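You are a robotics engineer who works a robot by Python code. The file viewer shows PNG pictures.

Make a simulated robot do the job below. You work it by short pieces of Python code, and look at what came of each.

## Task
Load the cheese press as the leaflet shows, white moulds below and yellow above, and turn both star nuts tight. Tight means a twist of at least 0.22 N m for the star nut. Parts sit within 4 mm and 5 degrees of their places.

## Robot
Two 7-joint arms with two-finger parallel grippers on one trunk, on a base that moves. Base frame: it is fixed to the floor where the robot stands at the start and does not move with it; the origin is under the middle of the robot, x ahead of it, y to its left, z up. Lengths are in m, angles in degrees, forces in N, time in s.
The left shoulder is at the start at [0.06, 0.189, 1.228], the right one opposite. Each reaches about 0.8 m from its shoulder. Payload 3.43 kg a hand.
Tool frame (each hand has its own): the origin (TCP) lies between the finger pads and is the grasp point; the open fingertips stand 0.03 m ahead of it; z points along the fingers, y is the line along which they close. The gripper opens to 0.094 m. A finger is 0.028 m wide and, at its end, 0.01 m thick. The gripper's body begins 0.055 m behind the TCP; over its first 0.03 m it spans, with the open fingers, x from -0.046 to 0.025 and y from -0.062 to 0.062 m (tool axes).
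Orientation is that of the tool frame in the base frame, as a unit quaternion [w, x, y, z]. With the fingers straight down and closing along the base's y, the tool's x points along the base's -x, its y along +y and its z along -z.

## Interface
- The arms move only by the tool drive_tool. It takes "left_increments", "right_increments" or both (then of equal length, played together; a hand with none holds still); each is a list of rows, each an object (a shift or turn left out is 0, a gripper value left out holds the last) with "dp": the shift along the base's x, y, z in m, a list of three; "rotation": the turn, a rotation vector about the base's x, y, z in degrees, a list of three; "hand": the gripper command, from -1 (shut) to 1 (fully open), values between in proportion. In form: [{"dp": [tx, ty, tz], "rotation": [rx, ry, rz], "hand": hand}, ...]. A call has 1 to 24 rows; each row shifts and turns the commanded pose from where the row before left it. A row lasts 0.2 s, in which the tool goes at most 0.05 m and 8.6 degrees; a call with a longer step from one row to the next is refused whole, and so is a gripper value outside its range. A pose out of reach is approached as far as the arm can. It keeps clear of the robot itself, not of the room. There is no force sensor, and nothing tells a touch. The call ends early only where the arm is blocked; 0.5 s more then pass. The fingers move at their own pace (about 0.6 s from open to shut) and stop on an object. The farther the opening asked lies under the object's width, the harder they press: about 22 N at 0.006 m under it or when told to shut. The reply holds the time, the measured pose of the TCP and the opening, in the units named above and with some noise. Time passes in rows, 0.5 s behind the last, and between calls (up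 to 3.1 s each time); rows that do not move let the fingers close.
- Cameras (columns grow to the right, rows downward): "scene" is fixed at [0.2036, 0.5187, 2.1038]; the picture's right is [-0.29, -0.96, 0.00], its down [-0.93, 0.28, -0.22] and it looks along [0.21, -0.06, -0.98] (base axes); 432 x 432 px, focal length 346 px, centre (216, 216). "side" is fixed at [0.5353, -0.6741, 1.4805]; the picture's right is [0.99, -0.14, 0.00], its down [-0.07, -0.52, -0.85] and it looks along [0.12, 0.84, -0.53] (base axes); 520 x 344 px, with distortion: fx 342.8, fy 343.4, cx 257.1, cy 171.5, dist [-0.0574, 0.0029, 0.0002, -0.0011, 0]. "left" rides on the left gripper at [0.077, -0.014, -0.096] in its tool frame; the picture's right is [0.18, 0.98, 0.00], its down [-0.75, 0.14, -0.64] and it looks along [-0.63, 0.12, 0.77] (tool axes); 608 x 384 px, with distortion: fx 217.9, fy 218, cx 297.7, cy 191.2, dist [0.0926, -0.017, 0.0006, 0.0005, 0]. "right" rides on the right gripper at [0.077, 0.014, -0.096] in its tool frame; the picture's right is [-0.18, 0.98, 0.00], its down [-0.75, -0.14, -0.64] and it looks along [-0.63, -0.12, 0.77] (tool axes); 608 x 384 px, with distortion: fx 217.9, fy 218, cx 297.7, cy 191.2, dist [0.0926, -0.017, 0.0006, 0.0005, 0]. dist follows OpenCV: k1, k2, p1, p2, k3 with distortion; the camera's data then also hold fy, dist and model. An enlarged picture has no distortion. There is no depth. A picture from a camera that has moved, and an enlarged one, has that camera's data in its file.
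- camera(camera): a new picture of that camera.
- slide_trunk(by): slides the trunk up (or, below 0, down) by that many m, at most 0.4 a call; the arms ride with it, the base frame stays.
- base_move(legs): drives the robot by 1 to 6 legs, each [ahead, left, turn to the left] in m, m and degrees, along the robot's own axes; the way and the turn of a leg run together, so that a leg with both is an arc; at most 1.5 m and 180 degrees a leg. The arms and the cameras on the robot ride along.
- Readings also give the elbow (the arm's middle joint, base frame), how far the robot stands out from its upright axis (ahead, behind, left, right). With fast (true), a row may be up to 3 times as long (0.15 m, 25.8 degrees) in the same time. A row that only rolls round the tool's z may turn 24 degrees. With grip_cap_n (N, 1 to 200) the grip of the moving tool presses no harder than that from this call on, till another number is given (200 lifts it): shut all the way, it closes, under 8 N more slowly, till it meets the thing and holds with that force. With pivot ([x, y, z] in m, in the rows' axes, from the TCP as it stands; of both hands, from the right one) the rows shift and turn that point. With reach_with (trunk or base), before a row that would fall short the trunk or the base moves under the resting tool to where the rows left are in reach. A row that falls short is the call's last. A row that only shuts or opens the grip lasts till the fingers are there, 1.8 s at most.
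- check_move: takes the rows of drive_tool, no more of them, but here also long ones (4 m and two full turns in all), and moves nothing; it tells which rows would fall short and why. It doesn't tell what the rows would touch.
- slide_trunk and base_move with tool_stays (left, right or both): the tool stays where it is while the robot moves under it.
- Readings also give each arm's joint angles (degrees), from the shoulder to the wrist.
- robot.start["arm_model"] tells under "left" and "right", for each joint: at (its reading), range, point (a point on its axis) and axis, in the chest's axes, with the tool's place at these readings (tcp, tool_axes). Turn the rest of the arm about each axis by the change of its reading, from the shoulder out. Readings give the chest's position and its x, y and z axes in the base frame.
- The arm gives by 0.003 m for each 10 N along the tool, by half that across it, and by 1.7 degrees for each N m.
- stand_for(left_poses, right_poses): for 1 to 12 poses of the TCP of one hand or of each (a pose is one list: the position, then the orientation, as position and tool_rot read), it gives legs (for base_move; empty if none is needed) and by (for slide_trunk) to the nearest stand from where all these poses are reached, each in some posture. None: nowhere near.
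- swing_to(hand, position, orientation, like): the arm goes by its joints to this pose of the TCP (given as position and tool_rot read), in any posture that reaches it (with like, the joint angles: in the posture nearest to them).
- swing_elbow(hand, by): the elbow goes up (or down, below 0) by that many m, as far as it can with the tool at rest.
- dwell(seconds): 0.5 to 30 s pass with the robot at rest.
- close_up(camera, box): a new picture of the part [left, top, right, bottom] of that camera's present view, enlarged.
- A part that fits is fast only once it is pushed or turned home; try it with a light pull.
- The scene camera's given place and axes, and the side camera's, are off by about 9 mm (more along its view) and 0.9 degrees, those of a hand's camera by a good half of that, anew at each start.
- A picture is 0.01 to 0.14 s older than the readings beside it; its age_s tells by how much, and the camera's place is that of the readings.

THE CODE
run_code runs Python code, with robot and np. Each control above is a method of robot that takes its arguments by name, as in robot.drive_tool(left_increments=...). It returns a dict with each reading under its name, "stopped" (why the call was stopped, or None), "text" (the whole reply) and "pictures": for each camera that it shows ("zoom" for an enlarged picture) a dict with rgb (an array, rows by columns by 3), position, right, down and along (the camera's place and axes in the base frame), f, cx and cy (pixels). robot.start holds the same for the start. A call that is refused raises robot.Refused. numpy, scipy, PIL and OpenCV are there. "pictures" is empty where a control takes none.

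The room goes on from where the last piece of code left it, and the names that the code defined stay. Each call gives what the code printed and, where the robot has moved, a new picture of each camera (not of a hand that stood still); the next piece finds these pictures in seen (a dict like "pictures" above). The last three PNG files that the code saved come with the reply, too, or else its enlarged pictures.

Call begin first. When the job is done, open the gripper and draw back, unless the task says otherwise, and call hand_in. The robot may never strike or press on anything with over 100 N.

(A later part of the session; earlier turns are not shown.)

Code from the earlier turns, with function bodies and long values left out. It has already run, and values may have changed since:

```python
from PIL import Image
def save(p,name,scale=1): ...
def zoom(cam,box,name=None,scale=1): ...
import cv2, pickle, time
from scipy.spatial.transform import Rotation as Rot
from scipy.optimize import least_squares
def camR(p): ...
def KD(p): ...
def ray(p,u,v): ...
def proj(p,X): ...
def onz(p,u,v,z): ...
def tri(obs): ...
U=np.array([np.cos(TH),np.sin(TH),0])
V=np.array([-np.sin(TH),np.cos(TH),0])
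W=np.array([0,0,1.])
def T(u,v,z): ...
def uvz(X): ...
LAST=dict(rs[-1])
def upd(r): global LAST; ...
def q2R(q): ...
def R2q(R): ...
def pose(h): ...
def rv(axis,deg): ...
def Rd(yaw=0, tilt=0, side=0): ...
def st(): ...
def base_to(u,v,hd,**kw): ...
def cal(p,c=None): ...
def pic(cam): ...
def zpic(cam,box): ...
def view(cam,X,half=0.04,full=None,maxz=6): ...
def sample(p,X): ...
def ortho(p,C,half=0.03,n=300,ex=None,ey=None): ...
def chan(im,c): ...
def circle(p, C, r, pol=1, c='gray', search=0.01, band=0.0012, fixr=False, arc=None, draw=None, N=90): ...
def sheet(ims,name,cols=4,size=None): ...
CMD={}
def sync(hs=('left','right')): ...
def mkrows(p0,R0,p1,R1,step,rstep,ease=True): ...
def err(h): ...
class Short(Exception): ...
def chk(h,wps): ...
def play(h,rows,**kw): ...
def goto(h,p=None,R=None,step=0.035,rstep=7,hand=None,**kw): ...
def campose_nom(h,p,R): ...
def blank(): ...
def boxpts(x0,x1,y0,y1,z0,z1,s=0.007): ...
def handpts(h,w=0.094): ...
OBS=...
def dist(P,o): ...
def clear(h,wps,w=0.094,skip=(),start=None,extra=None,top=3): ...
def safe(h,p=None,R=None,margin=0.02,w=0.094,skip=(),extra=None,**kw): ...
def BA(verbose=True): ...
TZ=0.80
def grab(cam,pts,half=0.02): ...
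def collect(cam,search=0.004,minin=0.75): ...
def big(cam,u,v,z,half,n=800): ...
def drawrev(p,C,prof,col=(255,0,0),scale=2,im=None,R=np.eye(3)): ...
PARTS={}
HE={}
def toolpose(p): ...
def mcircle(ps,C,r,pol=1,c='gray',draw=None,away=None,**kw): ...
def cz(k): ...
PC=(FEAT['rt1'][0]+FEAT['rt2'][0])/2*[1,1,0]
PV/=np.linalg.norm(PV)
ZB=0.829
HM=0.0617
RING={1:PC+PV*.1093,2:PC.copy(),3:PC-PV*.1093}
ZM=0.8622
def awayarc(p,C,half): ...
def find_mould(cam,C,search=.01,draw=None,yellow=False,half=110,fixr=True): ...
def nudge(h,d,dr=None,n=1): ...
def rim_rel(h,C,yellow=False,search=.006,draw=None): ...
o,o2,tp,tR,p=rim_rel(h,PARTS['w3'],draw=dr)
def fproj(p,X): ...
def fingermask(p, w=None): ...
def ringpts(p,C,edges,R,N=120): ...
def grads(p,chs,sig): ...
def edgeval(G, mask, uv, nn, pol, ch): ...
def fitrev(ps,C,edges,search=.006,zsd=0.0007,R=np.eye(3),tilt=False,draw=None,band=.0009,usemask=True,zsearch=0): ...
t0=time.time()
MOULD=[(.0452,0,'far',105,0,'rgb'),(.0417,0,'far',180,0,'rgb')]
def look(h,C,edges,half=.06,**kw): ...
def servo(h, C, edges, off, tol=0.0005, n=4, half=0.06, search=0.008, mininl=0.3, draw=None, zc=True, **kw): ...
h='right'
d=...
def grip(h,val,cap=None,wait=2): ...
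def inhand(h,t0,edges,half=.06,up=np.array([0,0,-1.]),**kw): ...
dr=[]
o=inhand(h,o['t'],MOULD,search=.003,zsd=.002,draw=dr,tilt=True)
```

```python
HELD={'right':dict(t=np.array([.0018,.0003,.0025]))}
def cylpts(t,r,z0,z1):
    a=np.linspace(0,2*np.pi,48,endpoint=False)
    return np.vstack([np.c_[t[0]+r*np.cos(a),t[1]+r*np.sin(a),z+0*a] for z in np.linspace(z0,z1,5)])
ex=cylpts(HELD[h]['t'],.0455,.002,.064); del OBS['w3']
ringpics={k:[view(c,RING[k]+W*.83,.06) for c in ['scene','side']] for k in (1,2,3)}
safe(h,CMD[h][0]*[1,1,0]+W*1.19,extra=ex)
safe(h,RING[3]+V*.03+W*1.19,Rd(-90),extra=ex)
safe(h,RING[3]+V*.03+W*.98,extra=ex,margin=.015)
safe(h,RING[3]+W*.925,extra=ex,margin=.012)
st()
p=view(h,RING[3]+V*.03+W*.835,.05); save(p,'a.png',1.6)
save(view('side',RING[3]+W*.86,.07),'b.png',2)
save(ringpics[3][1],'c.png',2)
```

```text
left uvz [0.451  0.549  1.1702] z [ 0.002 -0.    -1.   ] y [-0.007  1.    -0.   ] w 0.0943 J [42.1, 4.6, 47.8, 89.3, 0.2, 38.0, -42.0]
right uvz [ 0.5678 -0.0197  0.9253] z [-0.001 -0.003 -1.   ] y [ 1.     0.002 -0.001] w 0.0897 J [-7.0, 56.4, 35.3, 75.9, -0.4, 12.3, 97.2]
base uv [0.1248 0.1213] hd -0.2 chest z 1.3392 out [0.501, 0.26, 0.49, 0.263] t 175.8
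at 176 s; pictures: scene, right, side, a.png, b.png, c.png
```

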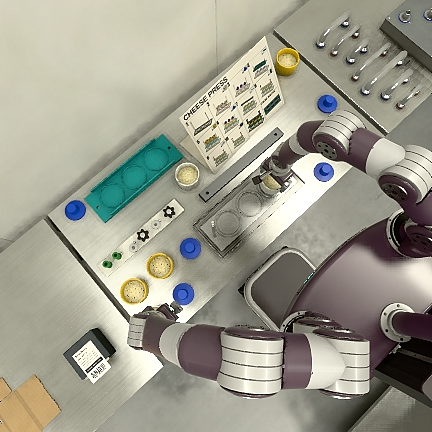

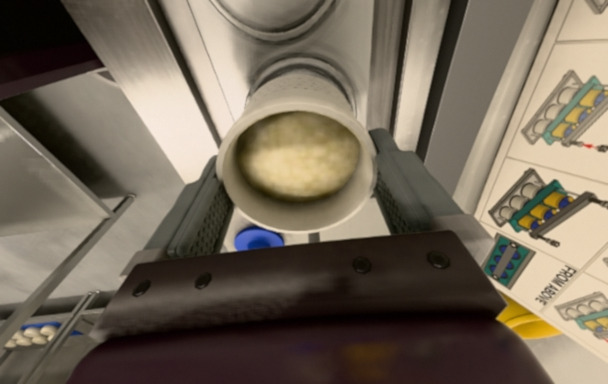

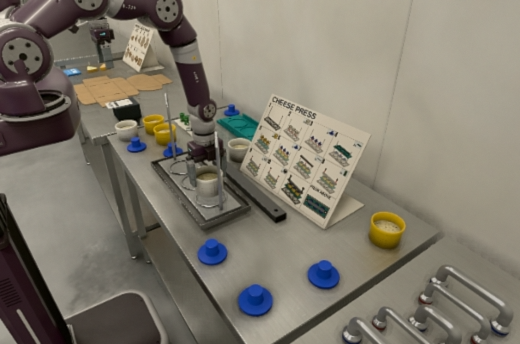

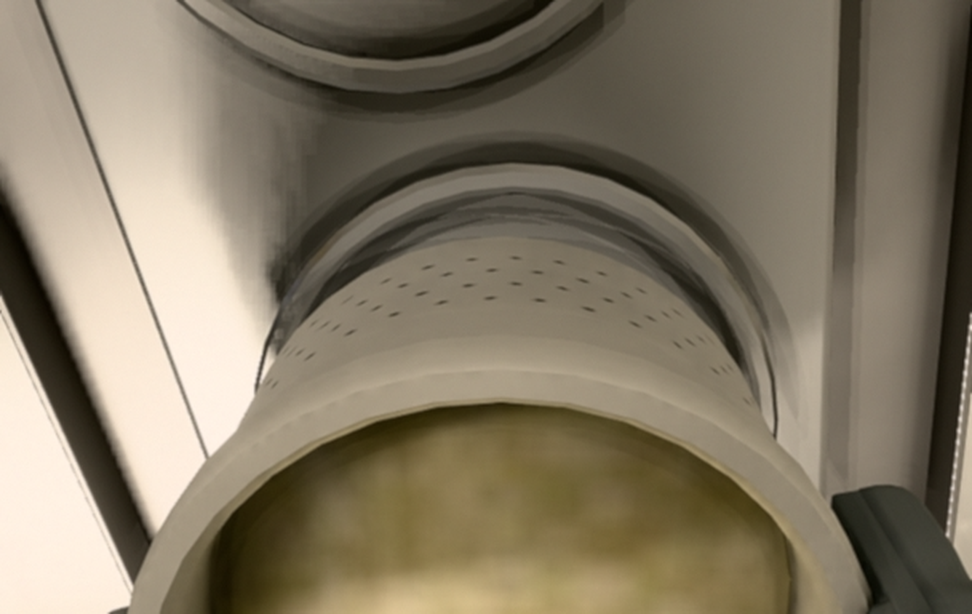

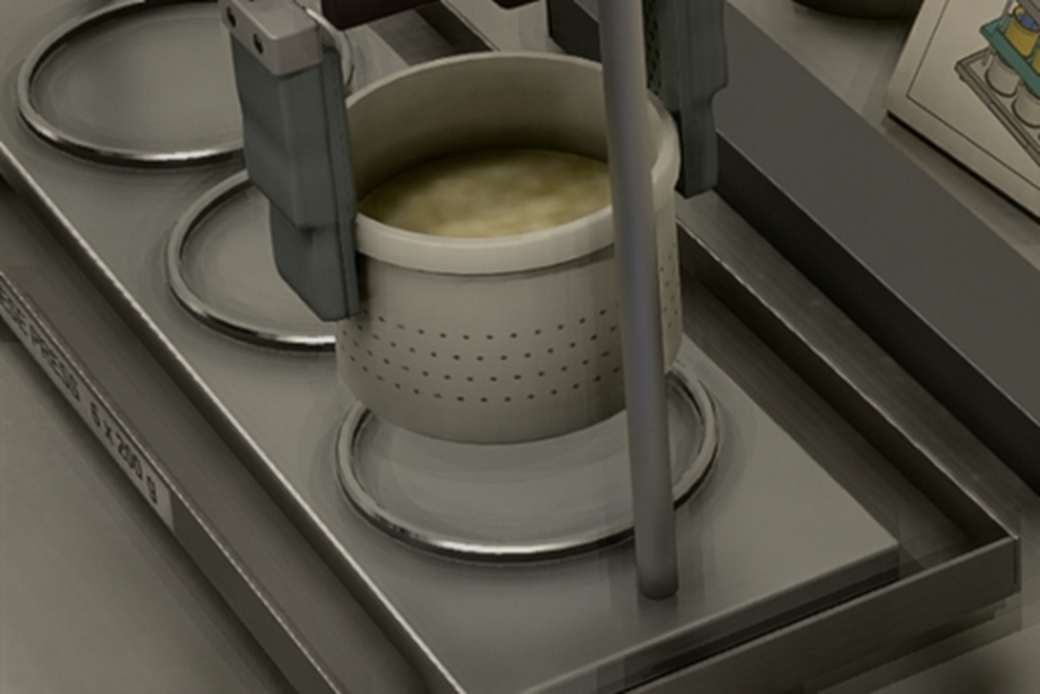

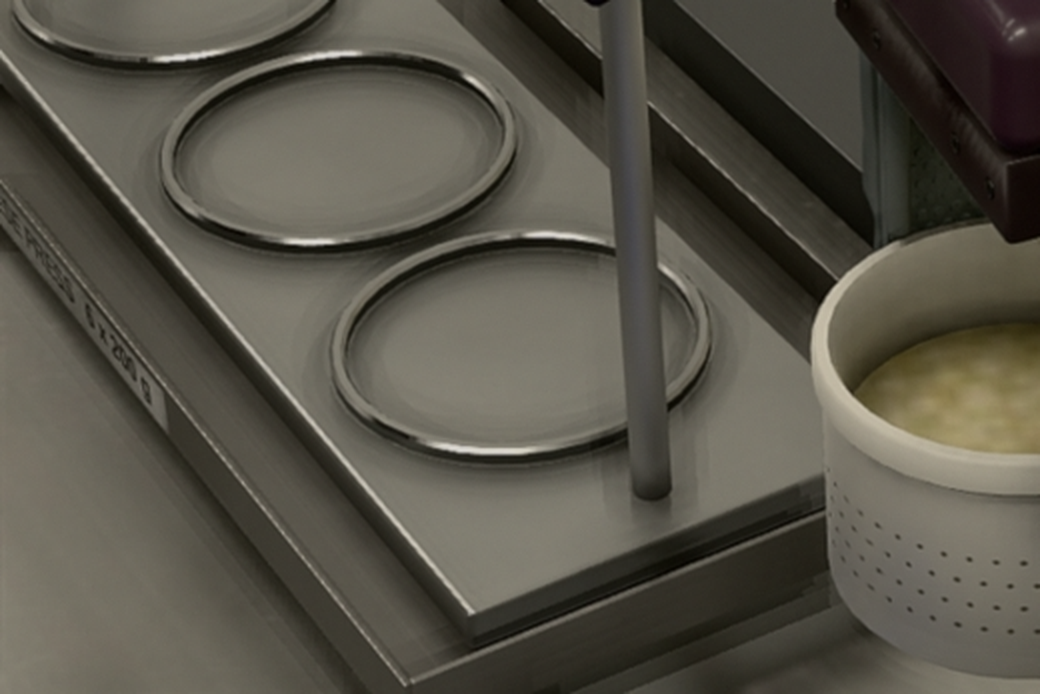

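```python
def radial(p,C,r0,r1,arc=(0,360),c='gray',n=120):
    a=np.radians(np.linspace(*arc,180)); r=np.linspace(r0,r1,n)
    X=np.array(C)+r[None,:,None]*(np.cos(a)[:,None,None]*U+np.sin(a)[:,None,None]*V)
    return sample(p,X)
RINGE=[(.0460,0,'far',180,-1,'gray'),(.0481,0,'far',180,1,'gray')]
dr=[]
for k in (1,2,3):
    o=fitrev(ringpics[k][0],RING[k]+W*.8325,RINGE,search=.002,zsd=1e-5,draw=dr if k==3 else None); print(k,uvz(o['C']),o['inl'],uvz(RING[k]))
im=np.hstack([cv2.resize(radial(q,RING[3]+W*.8325,.04,.054,n=140),(560,540)) for q in ringpics[3]])
Image.fromarray(im).save('a.png')
C=CMD[h][0]+CMD[h][1]@HELD[h]['t']
ps=[view(c,C,.06) for c in ['side']]
o=fitrev(ps,C,MOULD,search=.004,zsd=.0005,draw=dr); print('side',uvz(o['C']),o['inl'])
o=inhand(h,HELD[h]['t'],MOULD,search=.003,zsd=.001); print('hand',uvz(o['C']),o['t'])
sheet(dr,'b.png',size=640)
```

```text
1 [0.569  0.1967 0.8325] 0.6333333333333333 [0.5689 0.1964 0.    ]
2 [0.569  0.0871 0.8325] 0.5916666666666667 [0.5688 0.0871 0.    ]
3 [ 0.5688 -0.0228  0.8325] 0.5208333333333334 [ 0.5687 -0.0222  0.    ]
side [ 0.5668 -0.0216  0.9227] 0.4
hand [ 0.5676 -0.0201  0.9236] [0.0012 0.0007 0.0029]
at 176 s; pictures: a.png, b.png
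```

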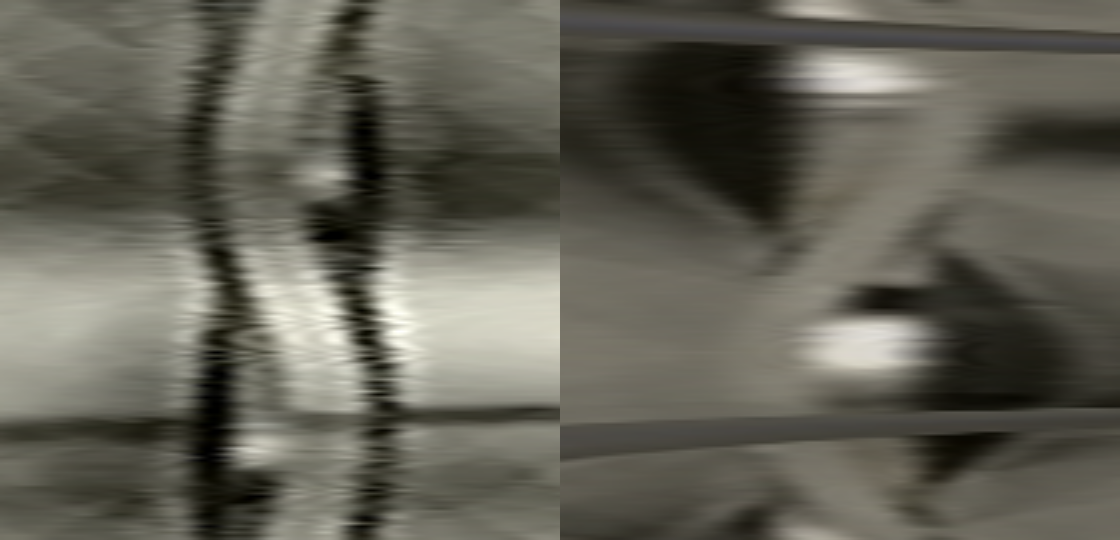

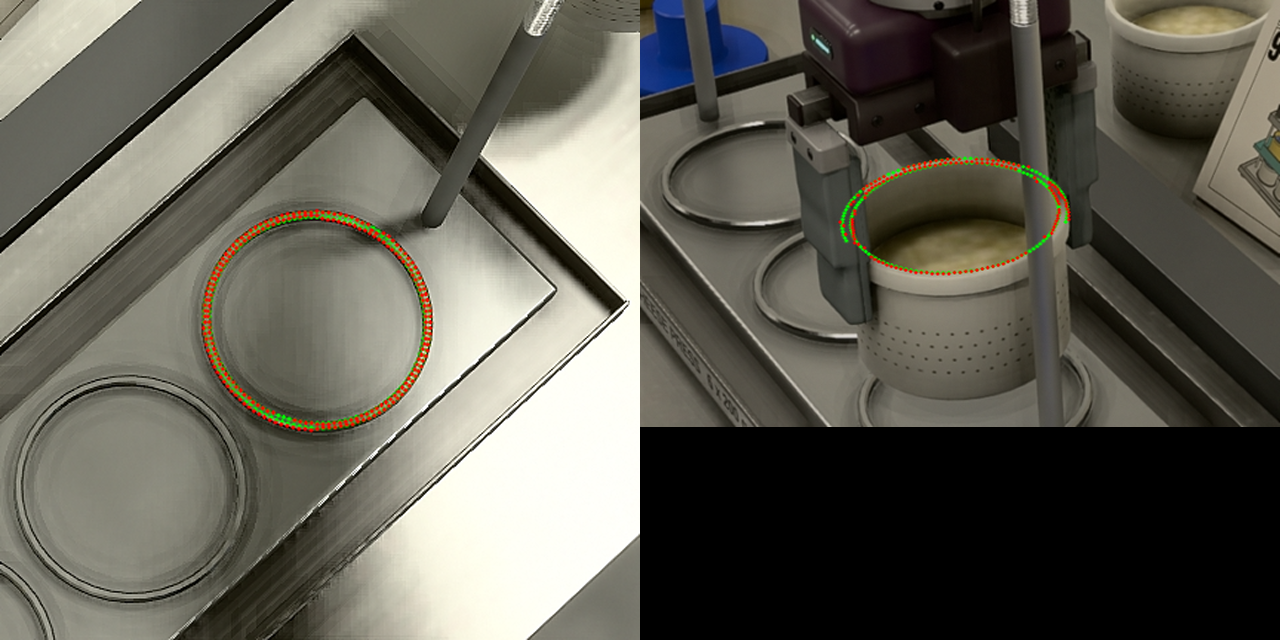

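```python
RING={1:PC+PV*.1097,2:PC.copy(),3:PC-PV*.1097}
def est(h,t,edges=None,sidecam=True,verbose=True):
    # best guess of a held feature's place from the TCP reading, the hand camera pose and the side camera
    f=pic(h); tp,tR=toolpose(f); a=tp+tR@t; p,R=pose(h); b=p+R@t; X=(2*a+b)/3; s=''
    if edges is not None and sidecam:
        q=view('side',X,.06)
        if q is not None:
            o=fitrev(q,X,edges,search=.003,zsd=.0003); s='side %s %.2f'%(uvz(o['C']),o['inl'])
            if o['inl']>.3 and np.linalg.norm(o['C']-X)<.003: X=(X*3+o['C']*2)/5
    if verbose: print('  est',uvz(X),'cam',uvz(a),'tcp',uvz(b),s)
    return X
t=np.array([.0015,.0005,.0027]); HELD[h]['t']=t
tgt=RING[3]+W*(ZB+HM)
X=est(h,t,MOULD); nudge(h,tgt+W*.009-X,n=3)
X=est(h,t,MOULD); d=tgt-X; print(uvz(d)*1000)
if np.linalg.norm(d[:2])>.0005: nudge(h,d*[1,1,0]); X=est(h,t,MOULD)
nudge(h,W*(tgt-X)[2],n=3); X=est(h,t,MOULD)
o=inhand(h,t,MOULD,search=.003,zsd=.002,tilt=True); print(o['t'],o['up'],err(h))
p=view(h,RING[3]+V*.03+W*.835,.04); save(p,'a.png',1.6)
save(view('side',RING[3]+W*.85,.06),'b.png',2)
```

```text
est [ 0.5677 -0.0193  0.9234] cam [ 0.5673 -0.0198  0.9238] tcp [ 0.5683 -0.0182  0.9226] side [ 0.5658 -0.0228  0.9236] 0.46
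  est [ 0.5695 -0.0227  0.9002] cam [ 0.5694 -0.0216  0.9007] tcp [ 0.5697 -0.0248  0.8991] side [ 0.5674 -0.0258  0.9004] 0.45
[-0.8262  0.0661 -9.4729]
  est [ 0.5679 -0.0241  0.9   ] cam [ 0.5679 -0.0233  0.9001] tcp [ 0.5683 -0.0232  0.8995] side [ 0.5676 -0.0252  0.9001] 0.40
  est [ 0.5684 -0.0232  0.8916] cam [ 0.5691 -0.0218  0.8915] tcp [ 0.568  -0.0227  0.8916] side [ 0.5678 -0.0248  0.8916] 0.39
[0.0019 0.0002 0.0019] [-0.0173 -0.0131 -0.9998] (array([-1.3887,  1.3753,  2.263 ]), array([-0.061 ,  0.0969,  0.2921]))
at 178 s; pictures: scene, right, side, a.png, b.png
```

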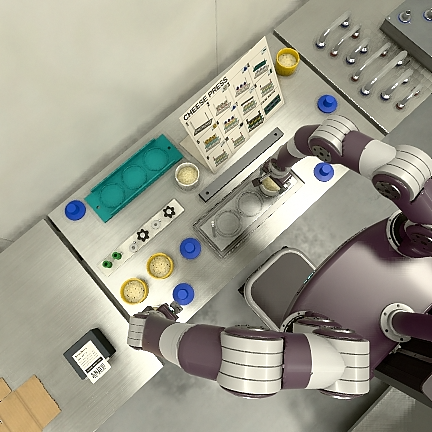

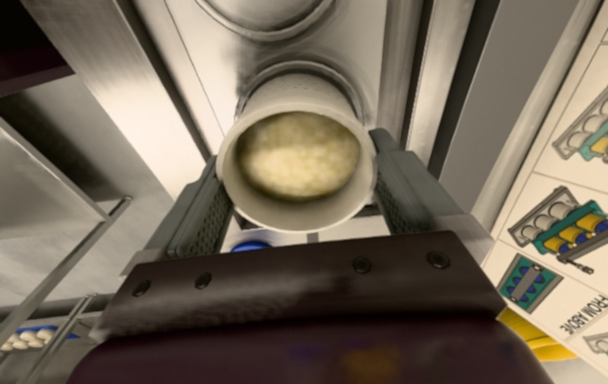

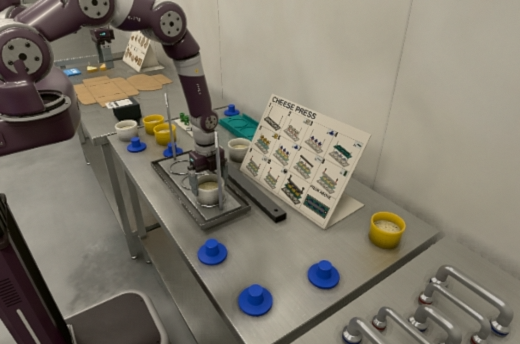

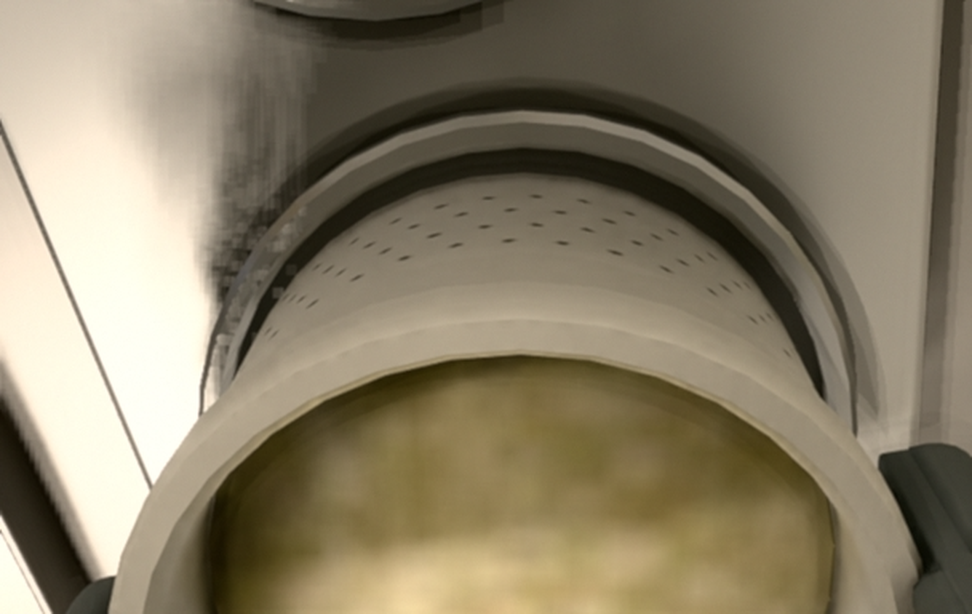

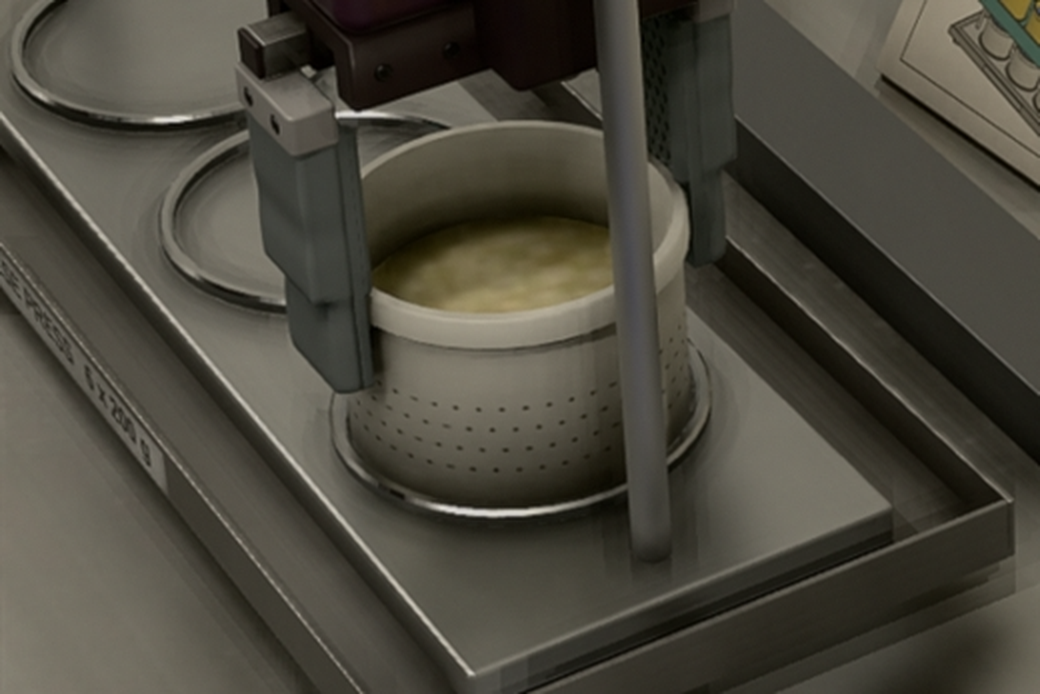

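```python
nudge(h,-W*.001+V*.0005); est(h,t)
print(grip(h,1))
o=look(h,tgt,MOULD,search=.003,zsd=.002); print(o['t'],uvz(o['C']))
goto(h,CMD[h][0]+W*.04,step=.015)
dr=[]; o=look(h,tgt,MOULD,search=.003,zsd=.002,tilt=True,draw=dr); print(o['t'],uvz(o['C']),o['tilt'])
safe(h,CMD[h][0]+V*.02+W*.03,margin=.01); safe(h,CMD[h][0]*[1,1,0]+W*1.17,margin=.01)
safe(h,T(.45,-.25,1.17),Rd(0))
o=fitrev([view(c,tgt,.06) for c in ['scene','side','right']],tgt,MOULD,search=.003,zsd=.003,tilt=True,draw=dr); print(uvz(o['C']),uvz(tgt),o['tilt'],o['inl'])
OBS['m3']=('cyl',RING[3],.0455,ZB,ZB+HM)
sheet(dr,'a.png',2,size=600)
```

```text
est [ 0.5687 -0.0221  0.8915] cam [ 0.5691 -0.0218  0.8915] tcp [ 0.568  -0.0227  0.8916] 
0.0936
[0.0012 0.0001 0.0003] [ 0.5685 -0.0238  0.8913]
[0.0011 0.0002 0.0395] [ 0.5678 -0.0224  0.8913] [ 0.3922 -0.6041]
[ 0.5677 -0.0247  0.8912] [ 0.5687 -0.0226  0.8907] [ 0.5653 -0.3278] 0.3824561403508772
at 187 s; pictures: scene, right, side, a.png
```

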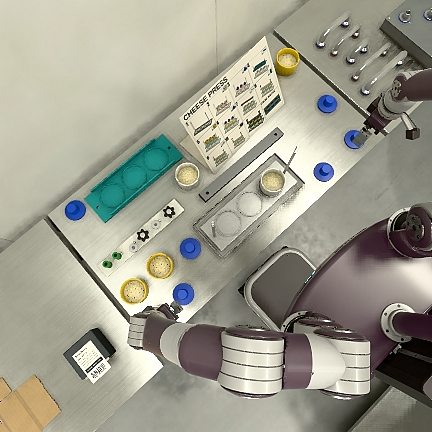

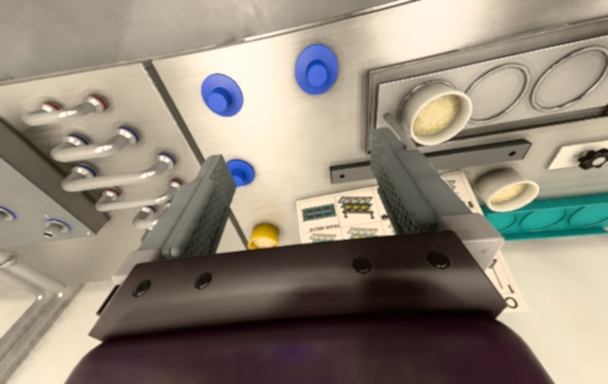

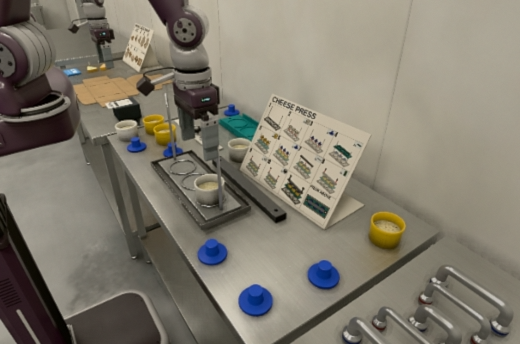

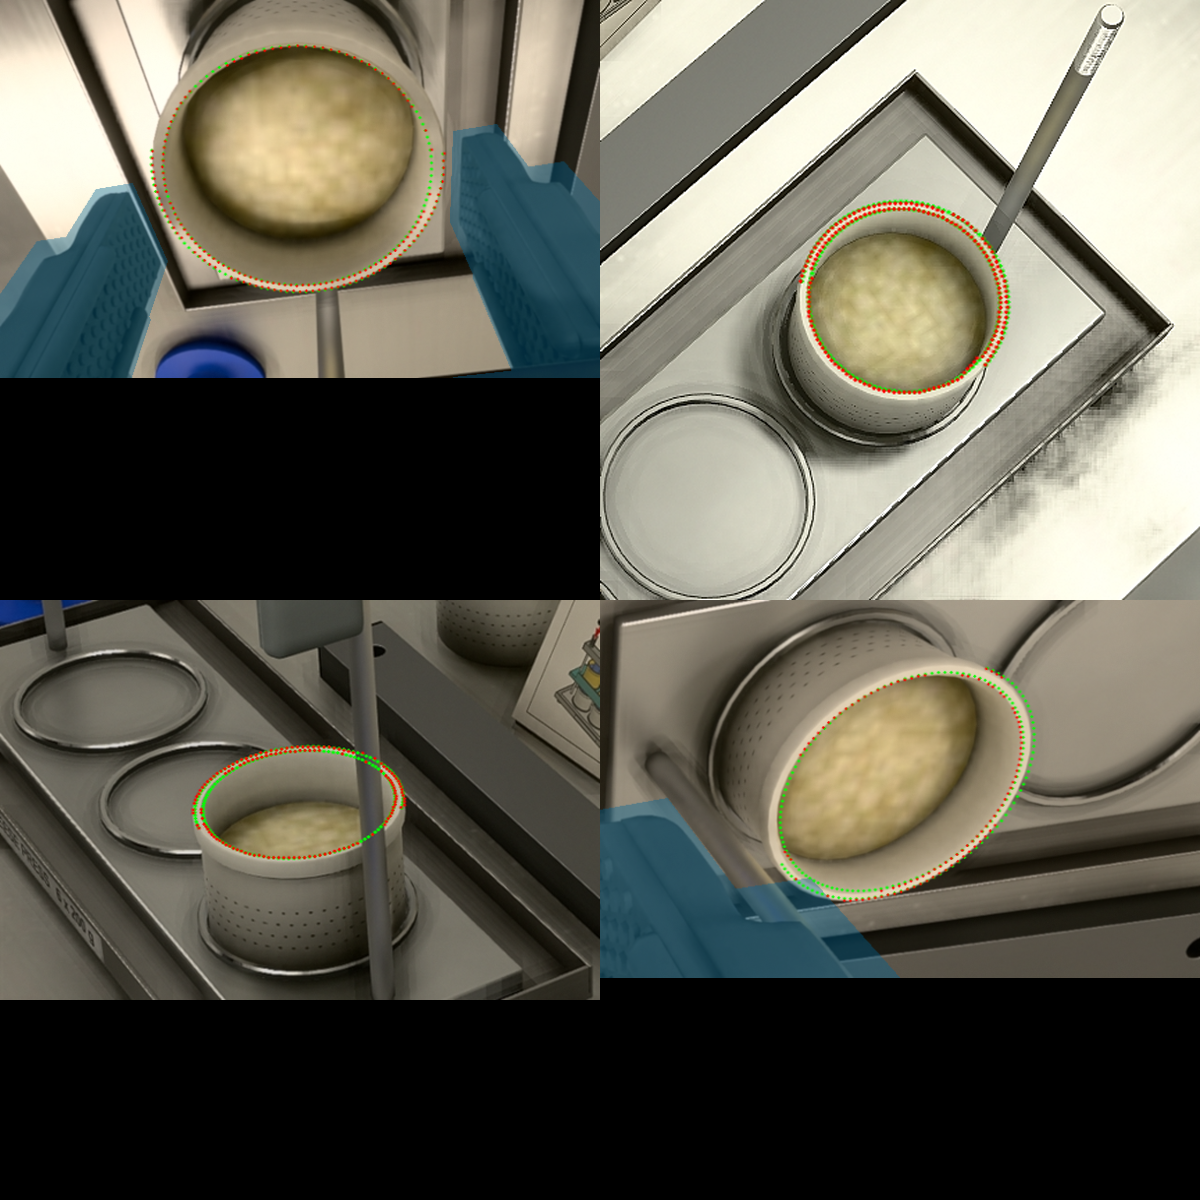

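```python
AM=robot.start['arm_model']
def fk(h,J=None,chest=None):
    m=AM[h]; J=LAST[h+'_joint angles'] if J is None else J
    R=np.eye(3);t=np.zeros(3);pts=[]
    for a0,a,p,ax in zip(m['at'],J,m['point'],m['axis']):
        p=np.array(p);pts.append(R@p+t); Ri=rv(np.array(ax)/np.linalg.norm(ax),a-a0); t=R@(p-Ri@p)+t; R=R@Ri
    pts.append(R@np.array(m['tcp'])+t)
    cp,cR=(np.array(LAST['chest position']),np.array(LAST['chest axes']).T) if chest is None else chest
    return np.array(pts)@cR.T+cp, cR@R@np.array(m['tool_axes']).T
def armclear(h,J=None,top=3,chest=None):
    P,_=fk(h,J,chest); best={}
    for i,r in [(1,.065),(2,.06),(3,.05),(4,.04)]:
        Q=np.linspace(P[i],P[i+1],20)
        for k,o in OBS.items(): best[k]=min(best.get(k,9),dist(Q,o)-r)
    return [(k,round(float(v),3)) for k,v in sorted(best.items(),key=lambda kv:kv[1])[:top]]
for h in ['left','right']: print(fk(h)[0][-1]-pose(h)[0],armclear(h))
def scene_find(n,search=.012,draw=None):
    C=PARTS[n]; p=view('scene',C,.06+search)
    o=fitrev(p,C,MOULD if n[0] in 'wy' else FOLL,search=search,zsd=1e-5,draw=draw); return o
FOLL=[(.0394,0,'far',100,1,'blue')]
def pick_mould(h,n,R,zc=.0015,cap=15):
    C=PARTS[n]; dr=[]
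    upd(robot.dwell(seconds=1.5))
    o=servo(h,C,MOULD,W*(.035 if abs(R[2,2])>.99 else .038),zsd=.0015,draw=dr,search=.01); dz=(o['tp']-o['C'])[2]-zc
    for k in range(3):
        nudge(h,-W*dz/3,n=2); d=[]
        o=look(h,o['C'],MOULD,search=.003,zsd=.002,draw=d); print(k,(o['t']*1000).round(2),round(o['inl'],2),uvz(o['C']),err(h)[0].round(1))
        if abs(o['t'][1])>.0016 or o['inl']<.25: sheet(dr+d,'a.png',size=700); raise Short('off centre')
        if abs(o['t'][1])>.0006 and k<2: nudge(h,o['tR'][:,1]*o['t'][1]*.7)
    print('width',grip(h,-1,cap)); up=o['tR'].T@W
    o=inhand(h,o['t'],MOULD,search=.003,zsd=.0015,up=up); t1=o['t']
    goto(h,CMD[h][0]+W*.03,step=.015)
    o=inhand(h,t1,MOULD,search=.003,zsd=.0015,draw=dr,tilt=True,up=up); print('in hand',t1,o['t'],round(o['inl'],2),o['up'],up,LAST[h+'_gripper_width'])
    t=(t1+o['t'])/2; a=np.linspace(0,2*np.pi,48,endpoint=False); tR=o['tR']
    ex=np.vstack([np.c_[.0455*np.cos(a),.0455*np.sin(a),z+0*a] for z in np.linspace(-.062,0,5)])@tR+t
    HELD[h]=dict(t=t,up=up,ex=ex); OBS.pop(n,None); sheet(dr,'a.png',size=600)
h='left'
safe(h,T(.40,.60,1.15),Rd(0))
o=scene_find('w1'); print(uvz(o['C']),o['inl'])
if o['inl']>.3: PARTS['w1']=o['C']; OBS['w1']=('cyl',o['C']*[1,1,0],.0455,TZ,ZM)
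for y in (0,-20,-40): print(y,clear(h,[(PARTS['w1']+W*.003,Rd(y))],start=(PARTS['w1']+W*.05,Rd(y)),top=4))
```

```text
[-0.0011 -0.0005  0.0016] [('rod1', 0.376), ('w1', 0.476), ('y1', 0.491)]
[-0.001  -0.0009  0.0004] [('rod2', 0.306), ('m3', 0.49), ('f6k', 0.493)]
[0.4898 0.6163 0.8622] 0.6157894736842106
0 [('w1', 0.0015), ('table', 0.0352), ('f1', 0.0369), ('f1k', 0.0487)]
-20 [('w1', 0.0015), ('table', 0.0352), ('f1', 0.036), ('f1k', 0.0482)]
-40 [('w1', 0.0015), ('table', 0.0352), ('y1', 0.0376), ('f1', 0.0436)]
at 189 s; pictures: scene, left, side, 704_zoom.png
```

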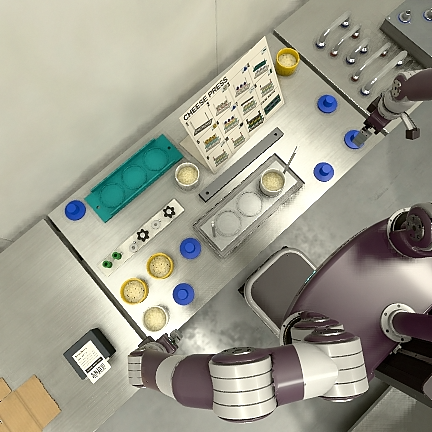

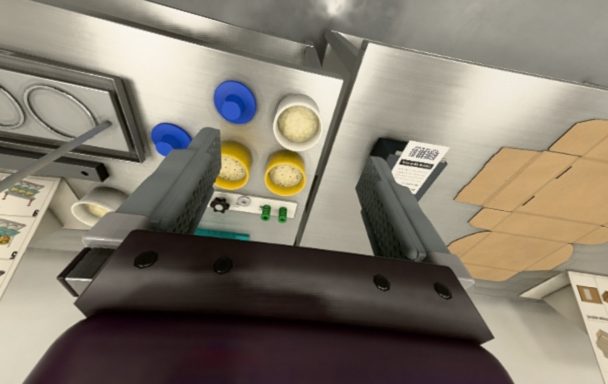

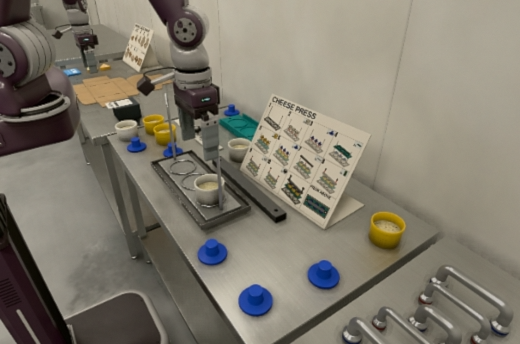

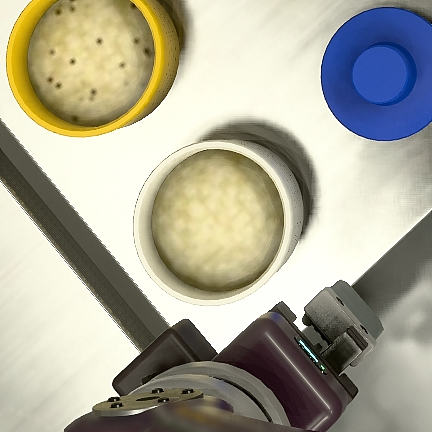

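```python
h='left'
safe(h,PARTS['w1']+W*.12,Rd(0)); safe(h,PARTS['w1']+W*.055,step=.02,margin=.015)
pick_mould(h,'w1',Rd(0)); st()
```

```text
servo [  0.57   3.08 -20.04] inl 0.6 at [0.4897 0.6179 0.8626]
  servo [-1.39 -0.32  0.67] inl 0.57 at [0.4892 0.6168 0.8625]
  servo [0.53 0.71 0.12] inl 0.55 at [0.4891 0.6167 0.8628]
  servo [0.5  0.54 0.13] inl 0.56 at [0.4892 0.6167 0.8628]
0 [-0.66  0.69 23.69] 0.58 [0.4899 0.6164 0.8639] [-0.4 -2.9  0.6]
1 [-0.73 -0.53 12.09] 0.54 [0.4891 0.616  0.8633] [-1.6 -4.7  1. ]
2 [-0.89 -1.94  0.54] 0.51 [0.4895 0.6152 0.8626] [-0.9 -0.7 -1. ]
Traceback (most recent call last):
  File "code36", line 4, in <module>
    pick_mould(h,'w1',Rd(0)); st()
    ~~~~~~~~~~^^^^^^^^^^^^^^
  File "code35", line 29, in pick_mould
    if abs(o['t'][1])>.0016 or o['inl']<.25: sheet(dr+d,'a.png',size=700); raise Short('off centre')
                                                                           ^^^^^^^^^^^^^^^^^^^^^^^^^
Short: off centre
at 198 s; pictures: scene, left, side, a.png
```

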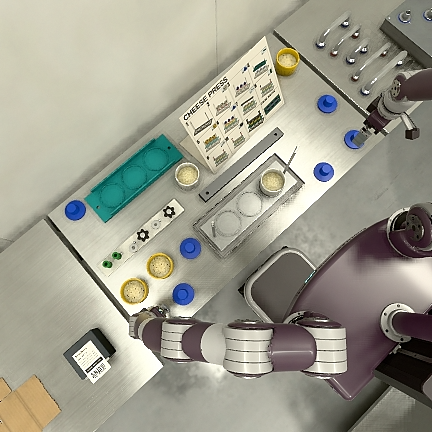

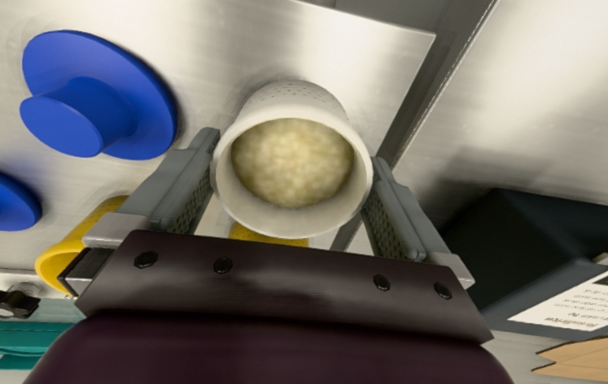

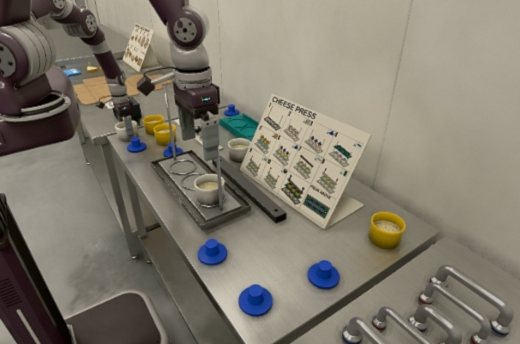

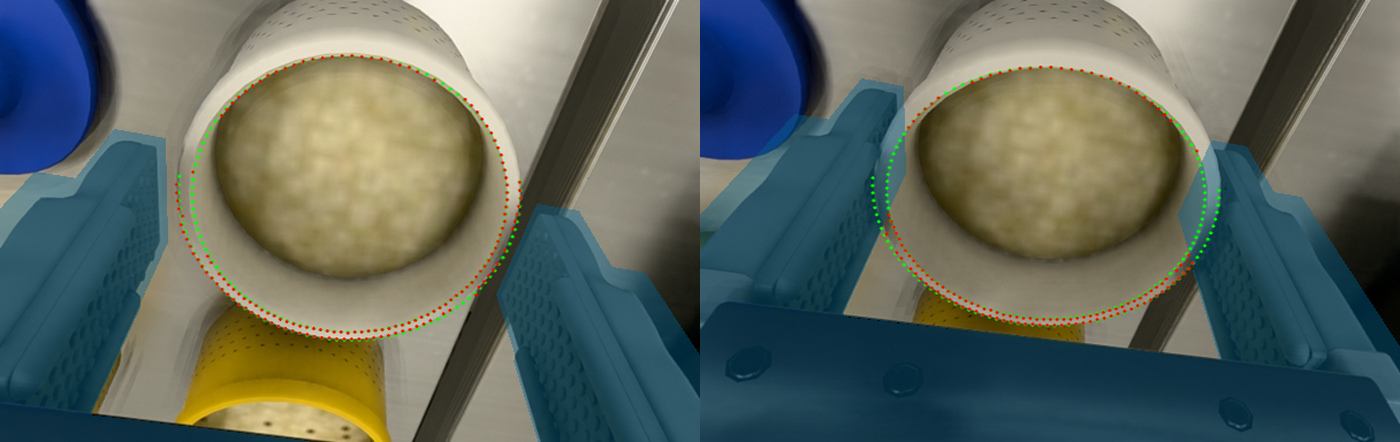

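```python
def finish_pick(h,n,o,cap=15):
    dr=[]
    print('width',grip(h,-1,cap)); up=o['tR'].T@W
    o=inhand(h,o['t'],MOULD,search=.003,zsd=.0015,up=up); t1=o['t']
    goto(h,CMD[h][0]+W*.03,step=.015)
    o=inhand(h,t1,MOULD,search=.003,zsd=.0015,draw=dr,tilt=True,up=up); print('in hand',t1,o['t'],round(o['inl'],2),o['up'],up,LAST[h+'_gripper_width'])
    t=(t1+o['t'])/2; a=np.linspace(0,2*np.pi,48,endpoint=False); tR=o['tR']
    ex=np.vstack([np.c_[.0455*np.cos(a),.0455*np.sin(a),z+0*a] for z in np.linspace(-.062,0,5)])@tR+t
    HELD[h]=dict(t=t,up=up,ex=ex); OBS.pop(n,None); sheet(dr,'a.png',size=600)
def pick_mould(h,n,zc=.0015,cap=15):
    C=PARTS[n]; dr=[]
    upd(robot.dwell(seconds=1.5))
    o=servo(h,C,MOULD,W*(.035 if abs(CMD[h][1][2,2])>.99 else .039),zsd=.0015,draw=dr,search=.01,tol=.0007); dz=(o['tp']-o['C'])[2]-zc
    for k in range(3):
        nudge(h,-W*dz/3,n=2); d=[]
        o=look(h,o['C'],MOULD,search=.003,zsd=.002,draw=d); print(k,(o['t']*1000).round(2),round(o['inl'],2),uvz(o['C']),err(h)[0].round(1))
        if abs(o['t'][1])>.0025 or o['inl']<.25 or abs(o['C'][2]-C[2])>.004: sheet(dr+d,'a.png',size=700); raise Short('off centre')
        if abs(o['t'][1])>.001: nudge(h,o['tR'][:,1]*o['t'][1]*.5)
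    finish_pick(h,n,o,cap)
nudge(h,-V*.001)
o=look(h,PARTS['w1'],MOULD,search=.003,zsd=.002); print(o['t'])
finish_pick(h,'w1',o)
ex=HELD[h]['ex']
safe(h,CMD[h][0]*[1,1,0]+W*1.19,extra=ex,margin=.01)
safe(h,RING[1]-V*.03+W*1.19,Rd(90),extra=ex)
safe(h,RING[1]-V*.03+W*.98,extra=ex,margin=.015); print(armclear(h))
safe(h,RING[1]+W*.925,extra=ex,margin=.012); print(armclear(h)); st()
```

```text
[-0.001  -0.0008  0.0002]
width 0.0909
in hand [-0.0008 -0.0007  0.0003] [-0.0004 -0.0008 -0.0004] 0.53 [-0.0193 -0.0004 -0.9998] [-0.0031  0.0009 -1.    ] 0.0909
[('rod1', 0.098), ('rod2', 0.228), ('m3', 0.287)]
[('rod1', 0.04), ('rod2', 0.244), ('m3', 0.255)]
left uvz [0.5696 0.197  0.9238] z [-0.007  0.003 -1.   ] y [-1.     0.     0.007] w 0.0909 J [-16.5, 51.9, 46.8, 62.0, -0.1, 19.6, 106.5]
right uvz [ 0.4503 -0.2504  1.1715] z [-0.004 -0.001 -1.   ] y [ 0.001  1.    -0.001] w 0.0936 J [34.7, 8.7, 30.7, 110.2, -0.2, 30.7, -34.2]
base uv [0.1248 0.1213] hd -0.2 chest z 1.3353 out [0.504, 0.26, 0.269, 0.433] t 210.6
at 211 s; pictures: scene, left, side, a.png
```

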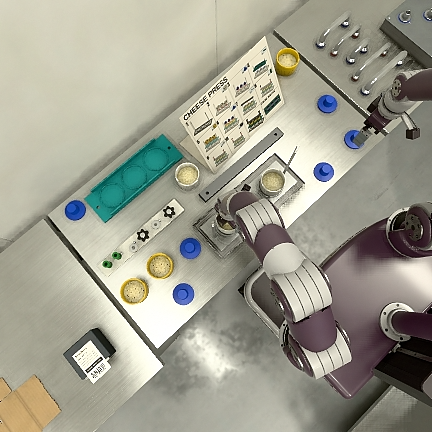

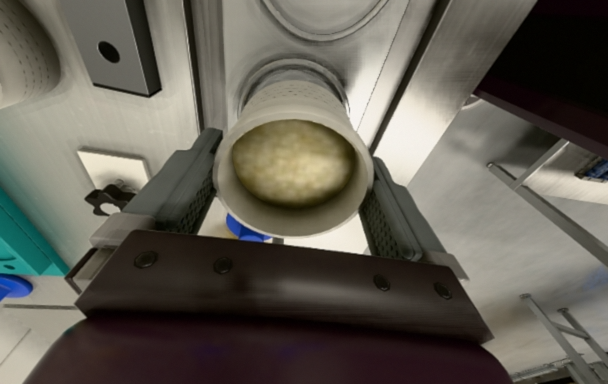

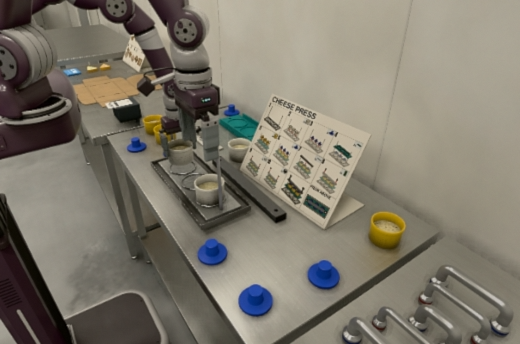

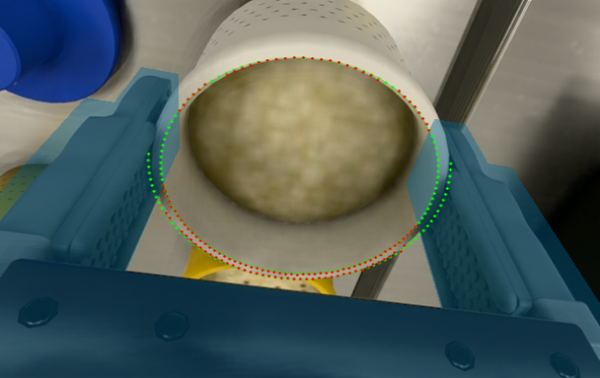

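```python
p=view(h,RING[1]-V*.03+W*.834,.055); save(p,'a.png',1.6)
a0=awayarc(p,RING[1],0)[0]
im=radial(p,RING[1]+W*.834,.040,.054,arc=(a0+180-80,a0+180+80),n=280)
im2=radial(p,RING[2]+W*.834,.040,.054,arc=(90-80,90+80),n=280)
im=np.hstack([cv2.resize(i,(560,540)) for i in (im,im2)]).copy()
for k in range(15):
    for x0 in (0,560): cv2.line(im,(x0+k*40,0),(x0+k*40,20 if k%5 else 40),(255,0,0),1)
Image.fromarray(im).save('b.png')
X=est(h,HELD[h]['t'],MOULD)
```

```text
est [0.5685 0.1974 0.9246] cam [0.5685 0.1972 0.925 ] tcp [0.5703 0.1977 0.9239] side [0.5676 0.1975 0.9247] 0.39
at 211 s; pictures: a.png, b.png
```

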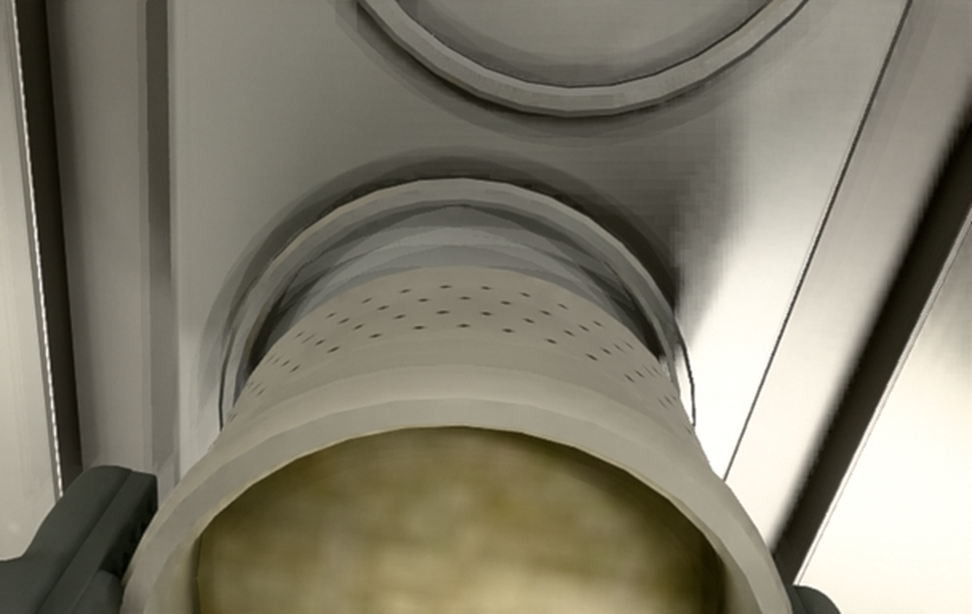

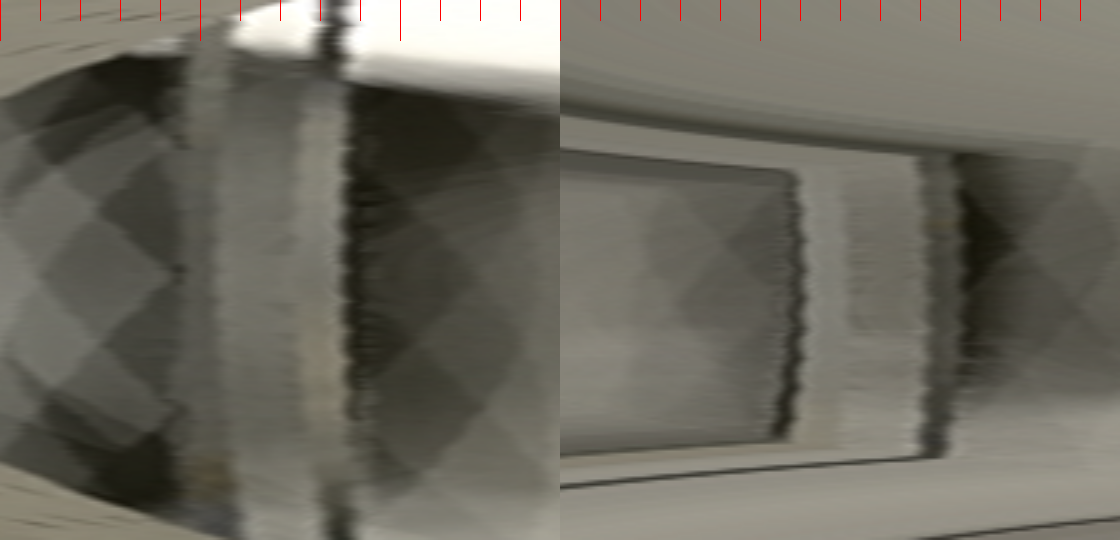

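```python
RINGN=[(.04935,0,'near',62,0,'rgb'),(.04525,0,'near',55,0,'rgb')]
def ring_rel(h,Cr,edges=RINGN,draw=None):
    f=pic(h); tp,tR=toolpose(f); dv=(f['position']-Cr)*[1,1,0]; dv/=np.linalg.norm(dv)
    p=view(h,Cr+dv*.025,.05,f); o=fitrev(p,Cr,edges,search=.002,zsd=1e-5,draw=draw)
    return o,tp,tR
def place_mould(h,Cxy,zfloor,zring,edges=RINGN):
    H=HELD[h]; dr=[]
    def rel():
        d_=[]; o,tp,tR=ring_rel(h,Cxy+W*zring,edges,d_); rim=tp+tR@H['t']; bot=rim-tR@H['up']*HM
        d=o['C']-bot; d[2]=zfloor-bot[2]
        print('  ring',uvz(o['C']),round(o['inl'],2),'d',(uvz(d)*1000).round(2))
        if o['inl']<.25 or np.linalg.norm((o['C']-Cxy)[:2])>.003: sheet(d_,'a.png'); raise Short('ring fit')
        dr[:]=d_; return d
    d=rel(); nudge(h,d+W*.010,n=3)
    for i in range(3):
        d=rel()
        if np.linalg.norm(d[:2])<.0007: break
        nudge(h,d*[.7,.7,0])
    nudge(h,W*(d[2]+.003),n=2); d=rel()
    nudge(h,d*[.6,.6,1]-W*.0005,n=2); d=rel()
    if d[2]<-.0015: nudge(h,W*-.001); d=rel()
    print('err',err(h)[0].round(1)); sheet(dr,'a.png')
    return d
def release_mould(h,C):
    grip(h,1); o=look(h,C,MOULD,search=.003,zsd=.002); print('after release',o['t'],uvz(o['C']))
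    if abs(o['t'][1])>.001: nudge(h,o['tR'][:,1]*o['t'][1]*.6)
    goto(h,CMD[h][0]+W*.045,step=.015)
    o=look(h,C,MOULD,search=.003,zsd=.002,tilt=True); print('risen',uvz(o['C']),o['tilt'],'want',uvz(C))
d=place_mould(h,RING[1],ZB,.8335)
if abs(d[2])<.002: release_mould(h,RING[1]+W*(ZB+HM))
```

```text
ring [0.5689 0.1976 0.8335] 0.94 d [  0.8    0.38 -34.26]
  ring [0.5674 0.1958 0.8335] 0.99 d [ 0.45  0.38 -9.42]
  ring [0.5676 0.1959 0.8335] 0.92 d [ 0.25  0.71 -3.45]
  ring [0.5682 0.1968 0.8335] 0.82 d [-0.21  0.56 -1.36]
err [-0.3 -1.   2. ]
after release [-0.0009 -0.0011 -0.0021] [0.5692 0.1952 0.8913]
risen [0.567  0.1972 0.8915] [ 0.4181 -0.6059] want [0.5689 0.1968 0.8907]
at 216 s; pictures: scene, left, side, a.png
```

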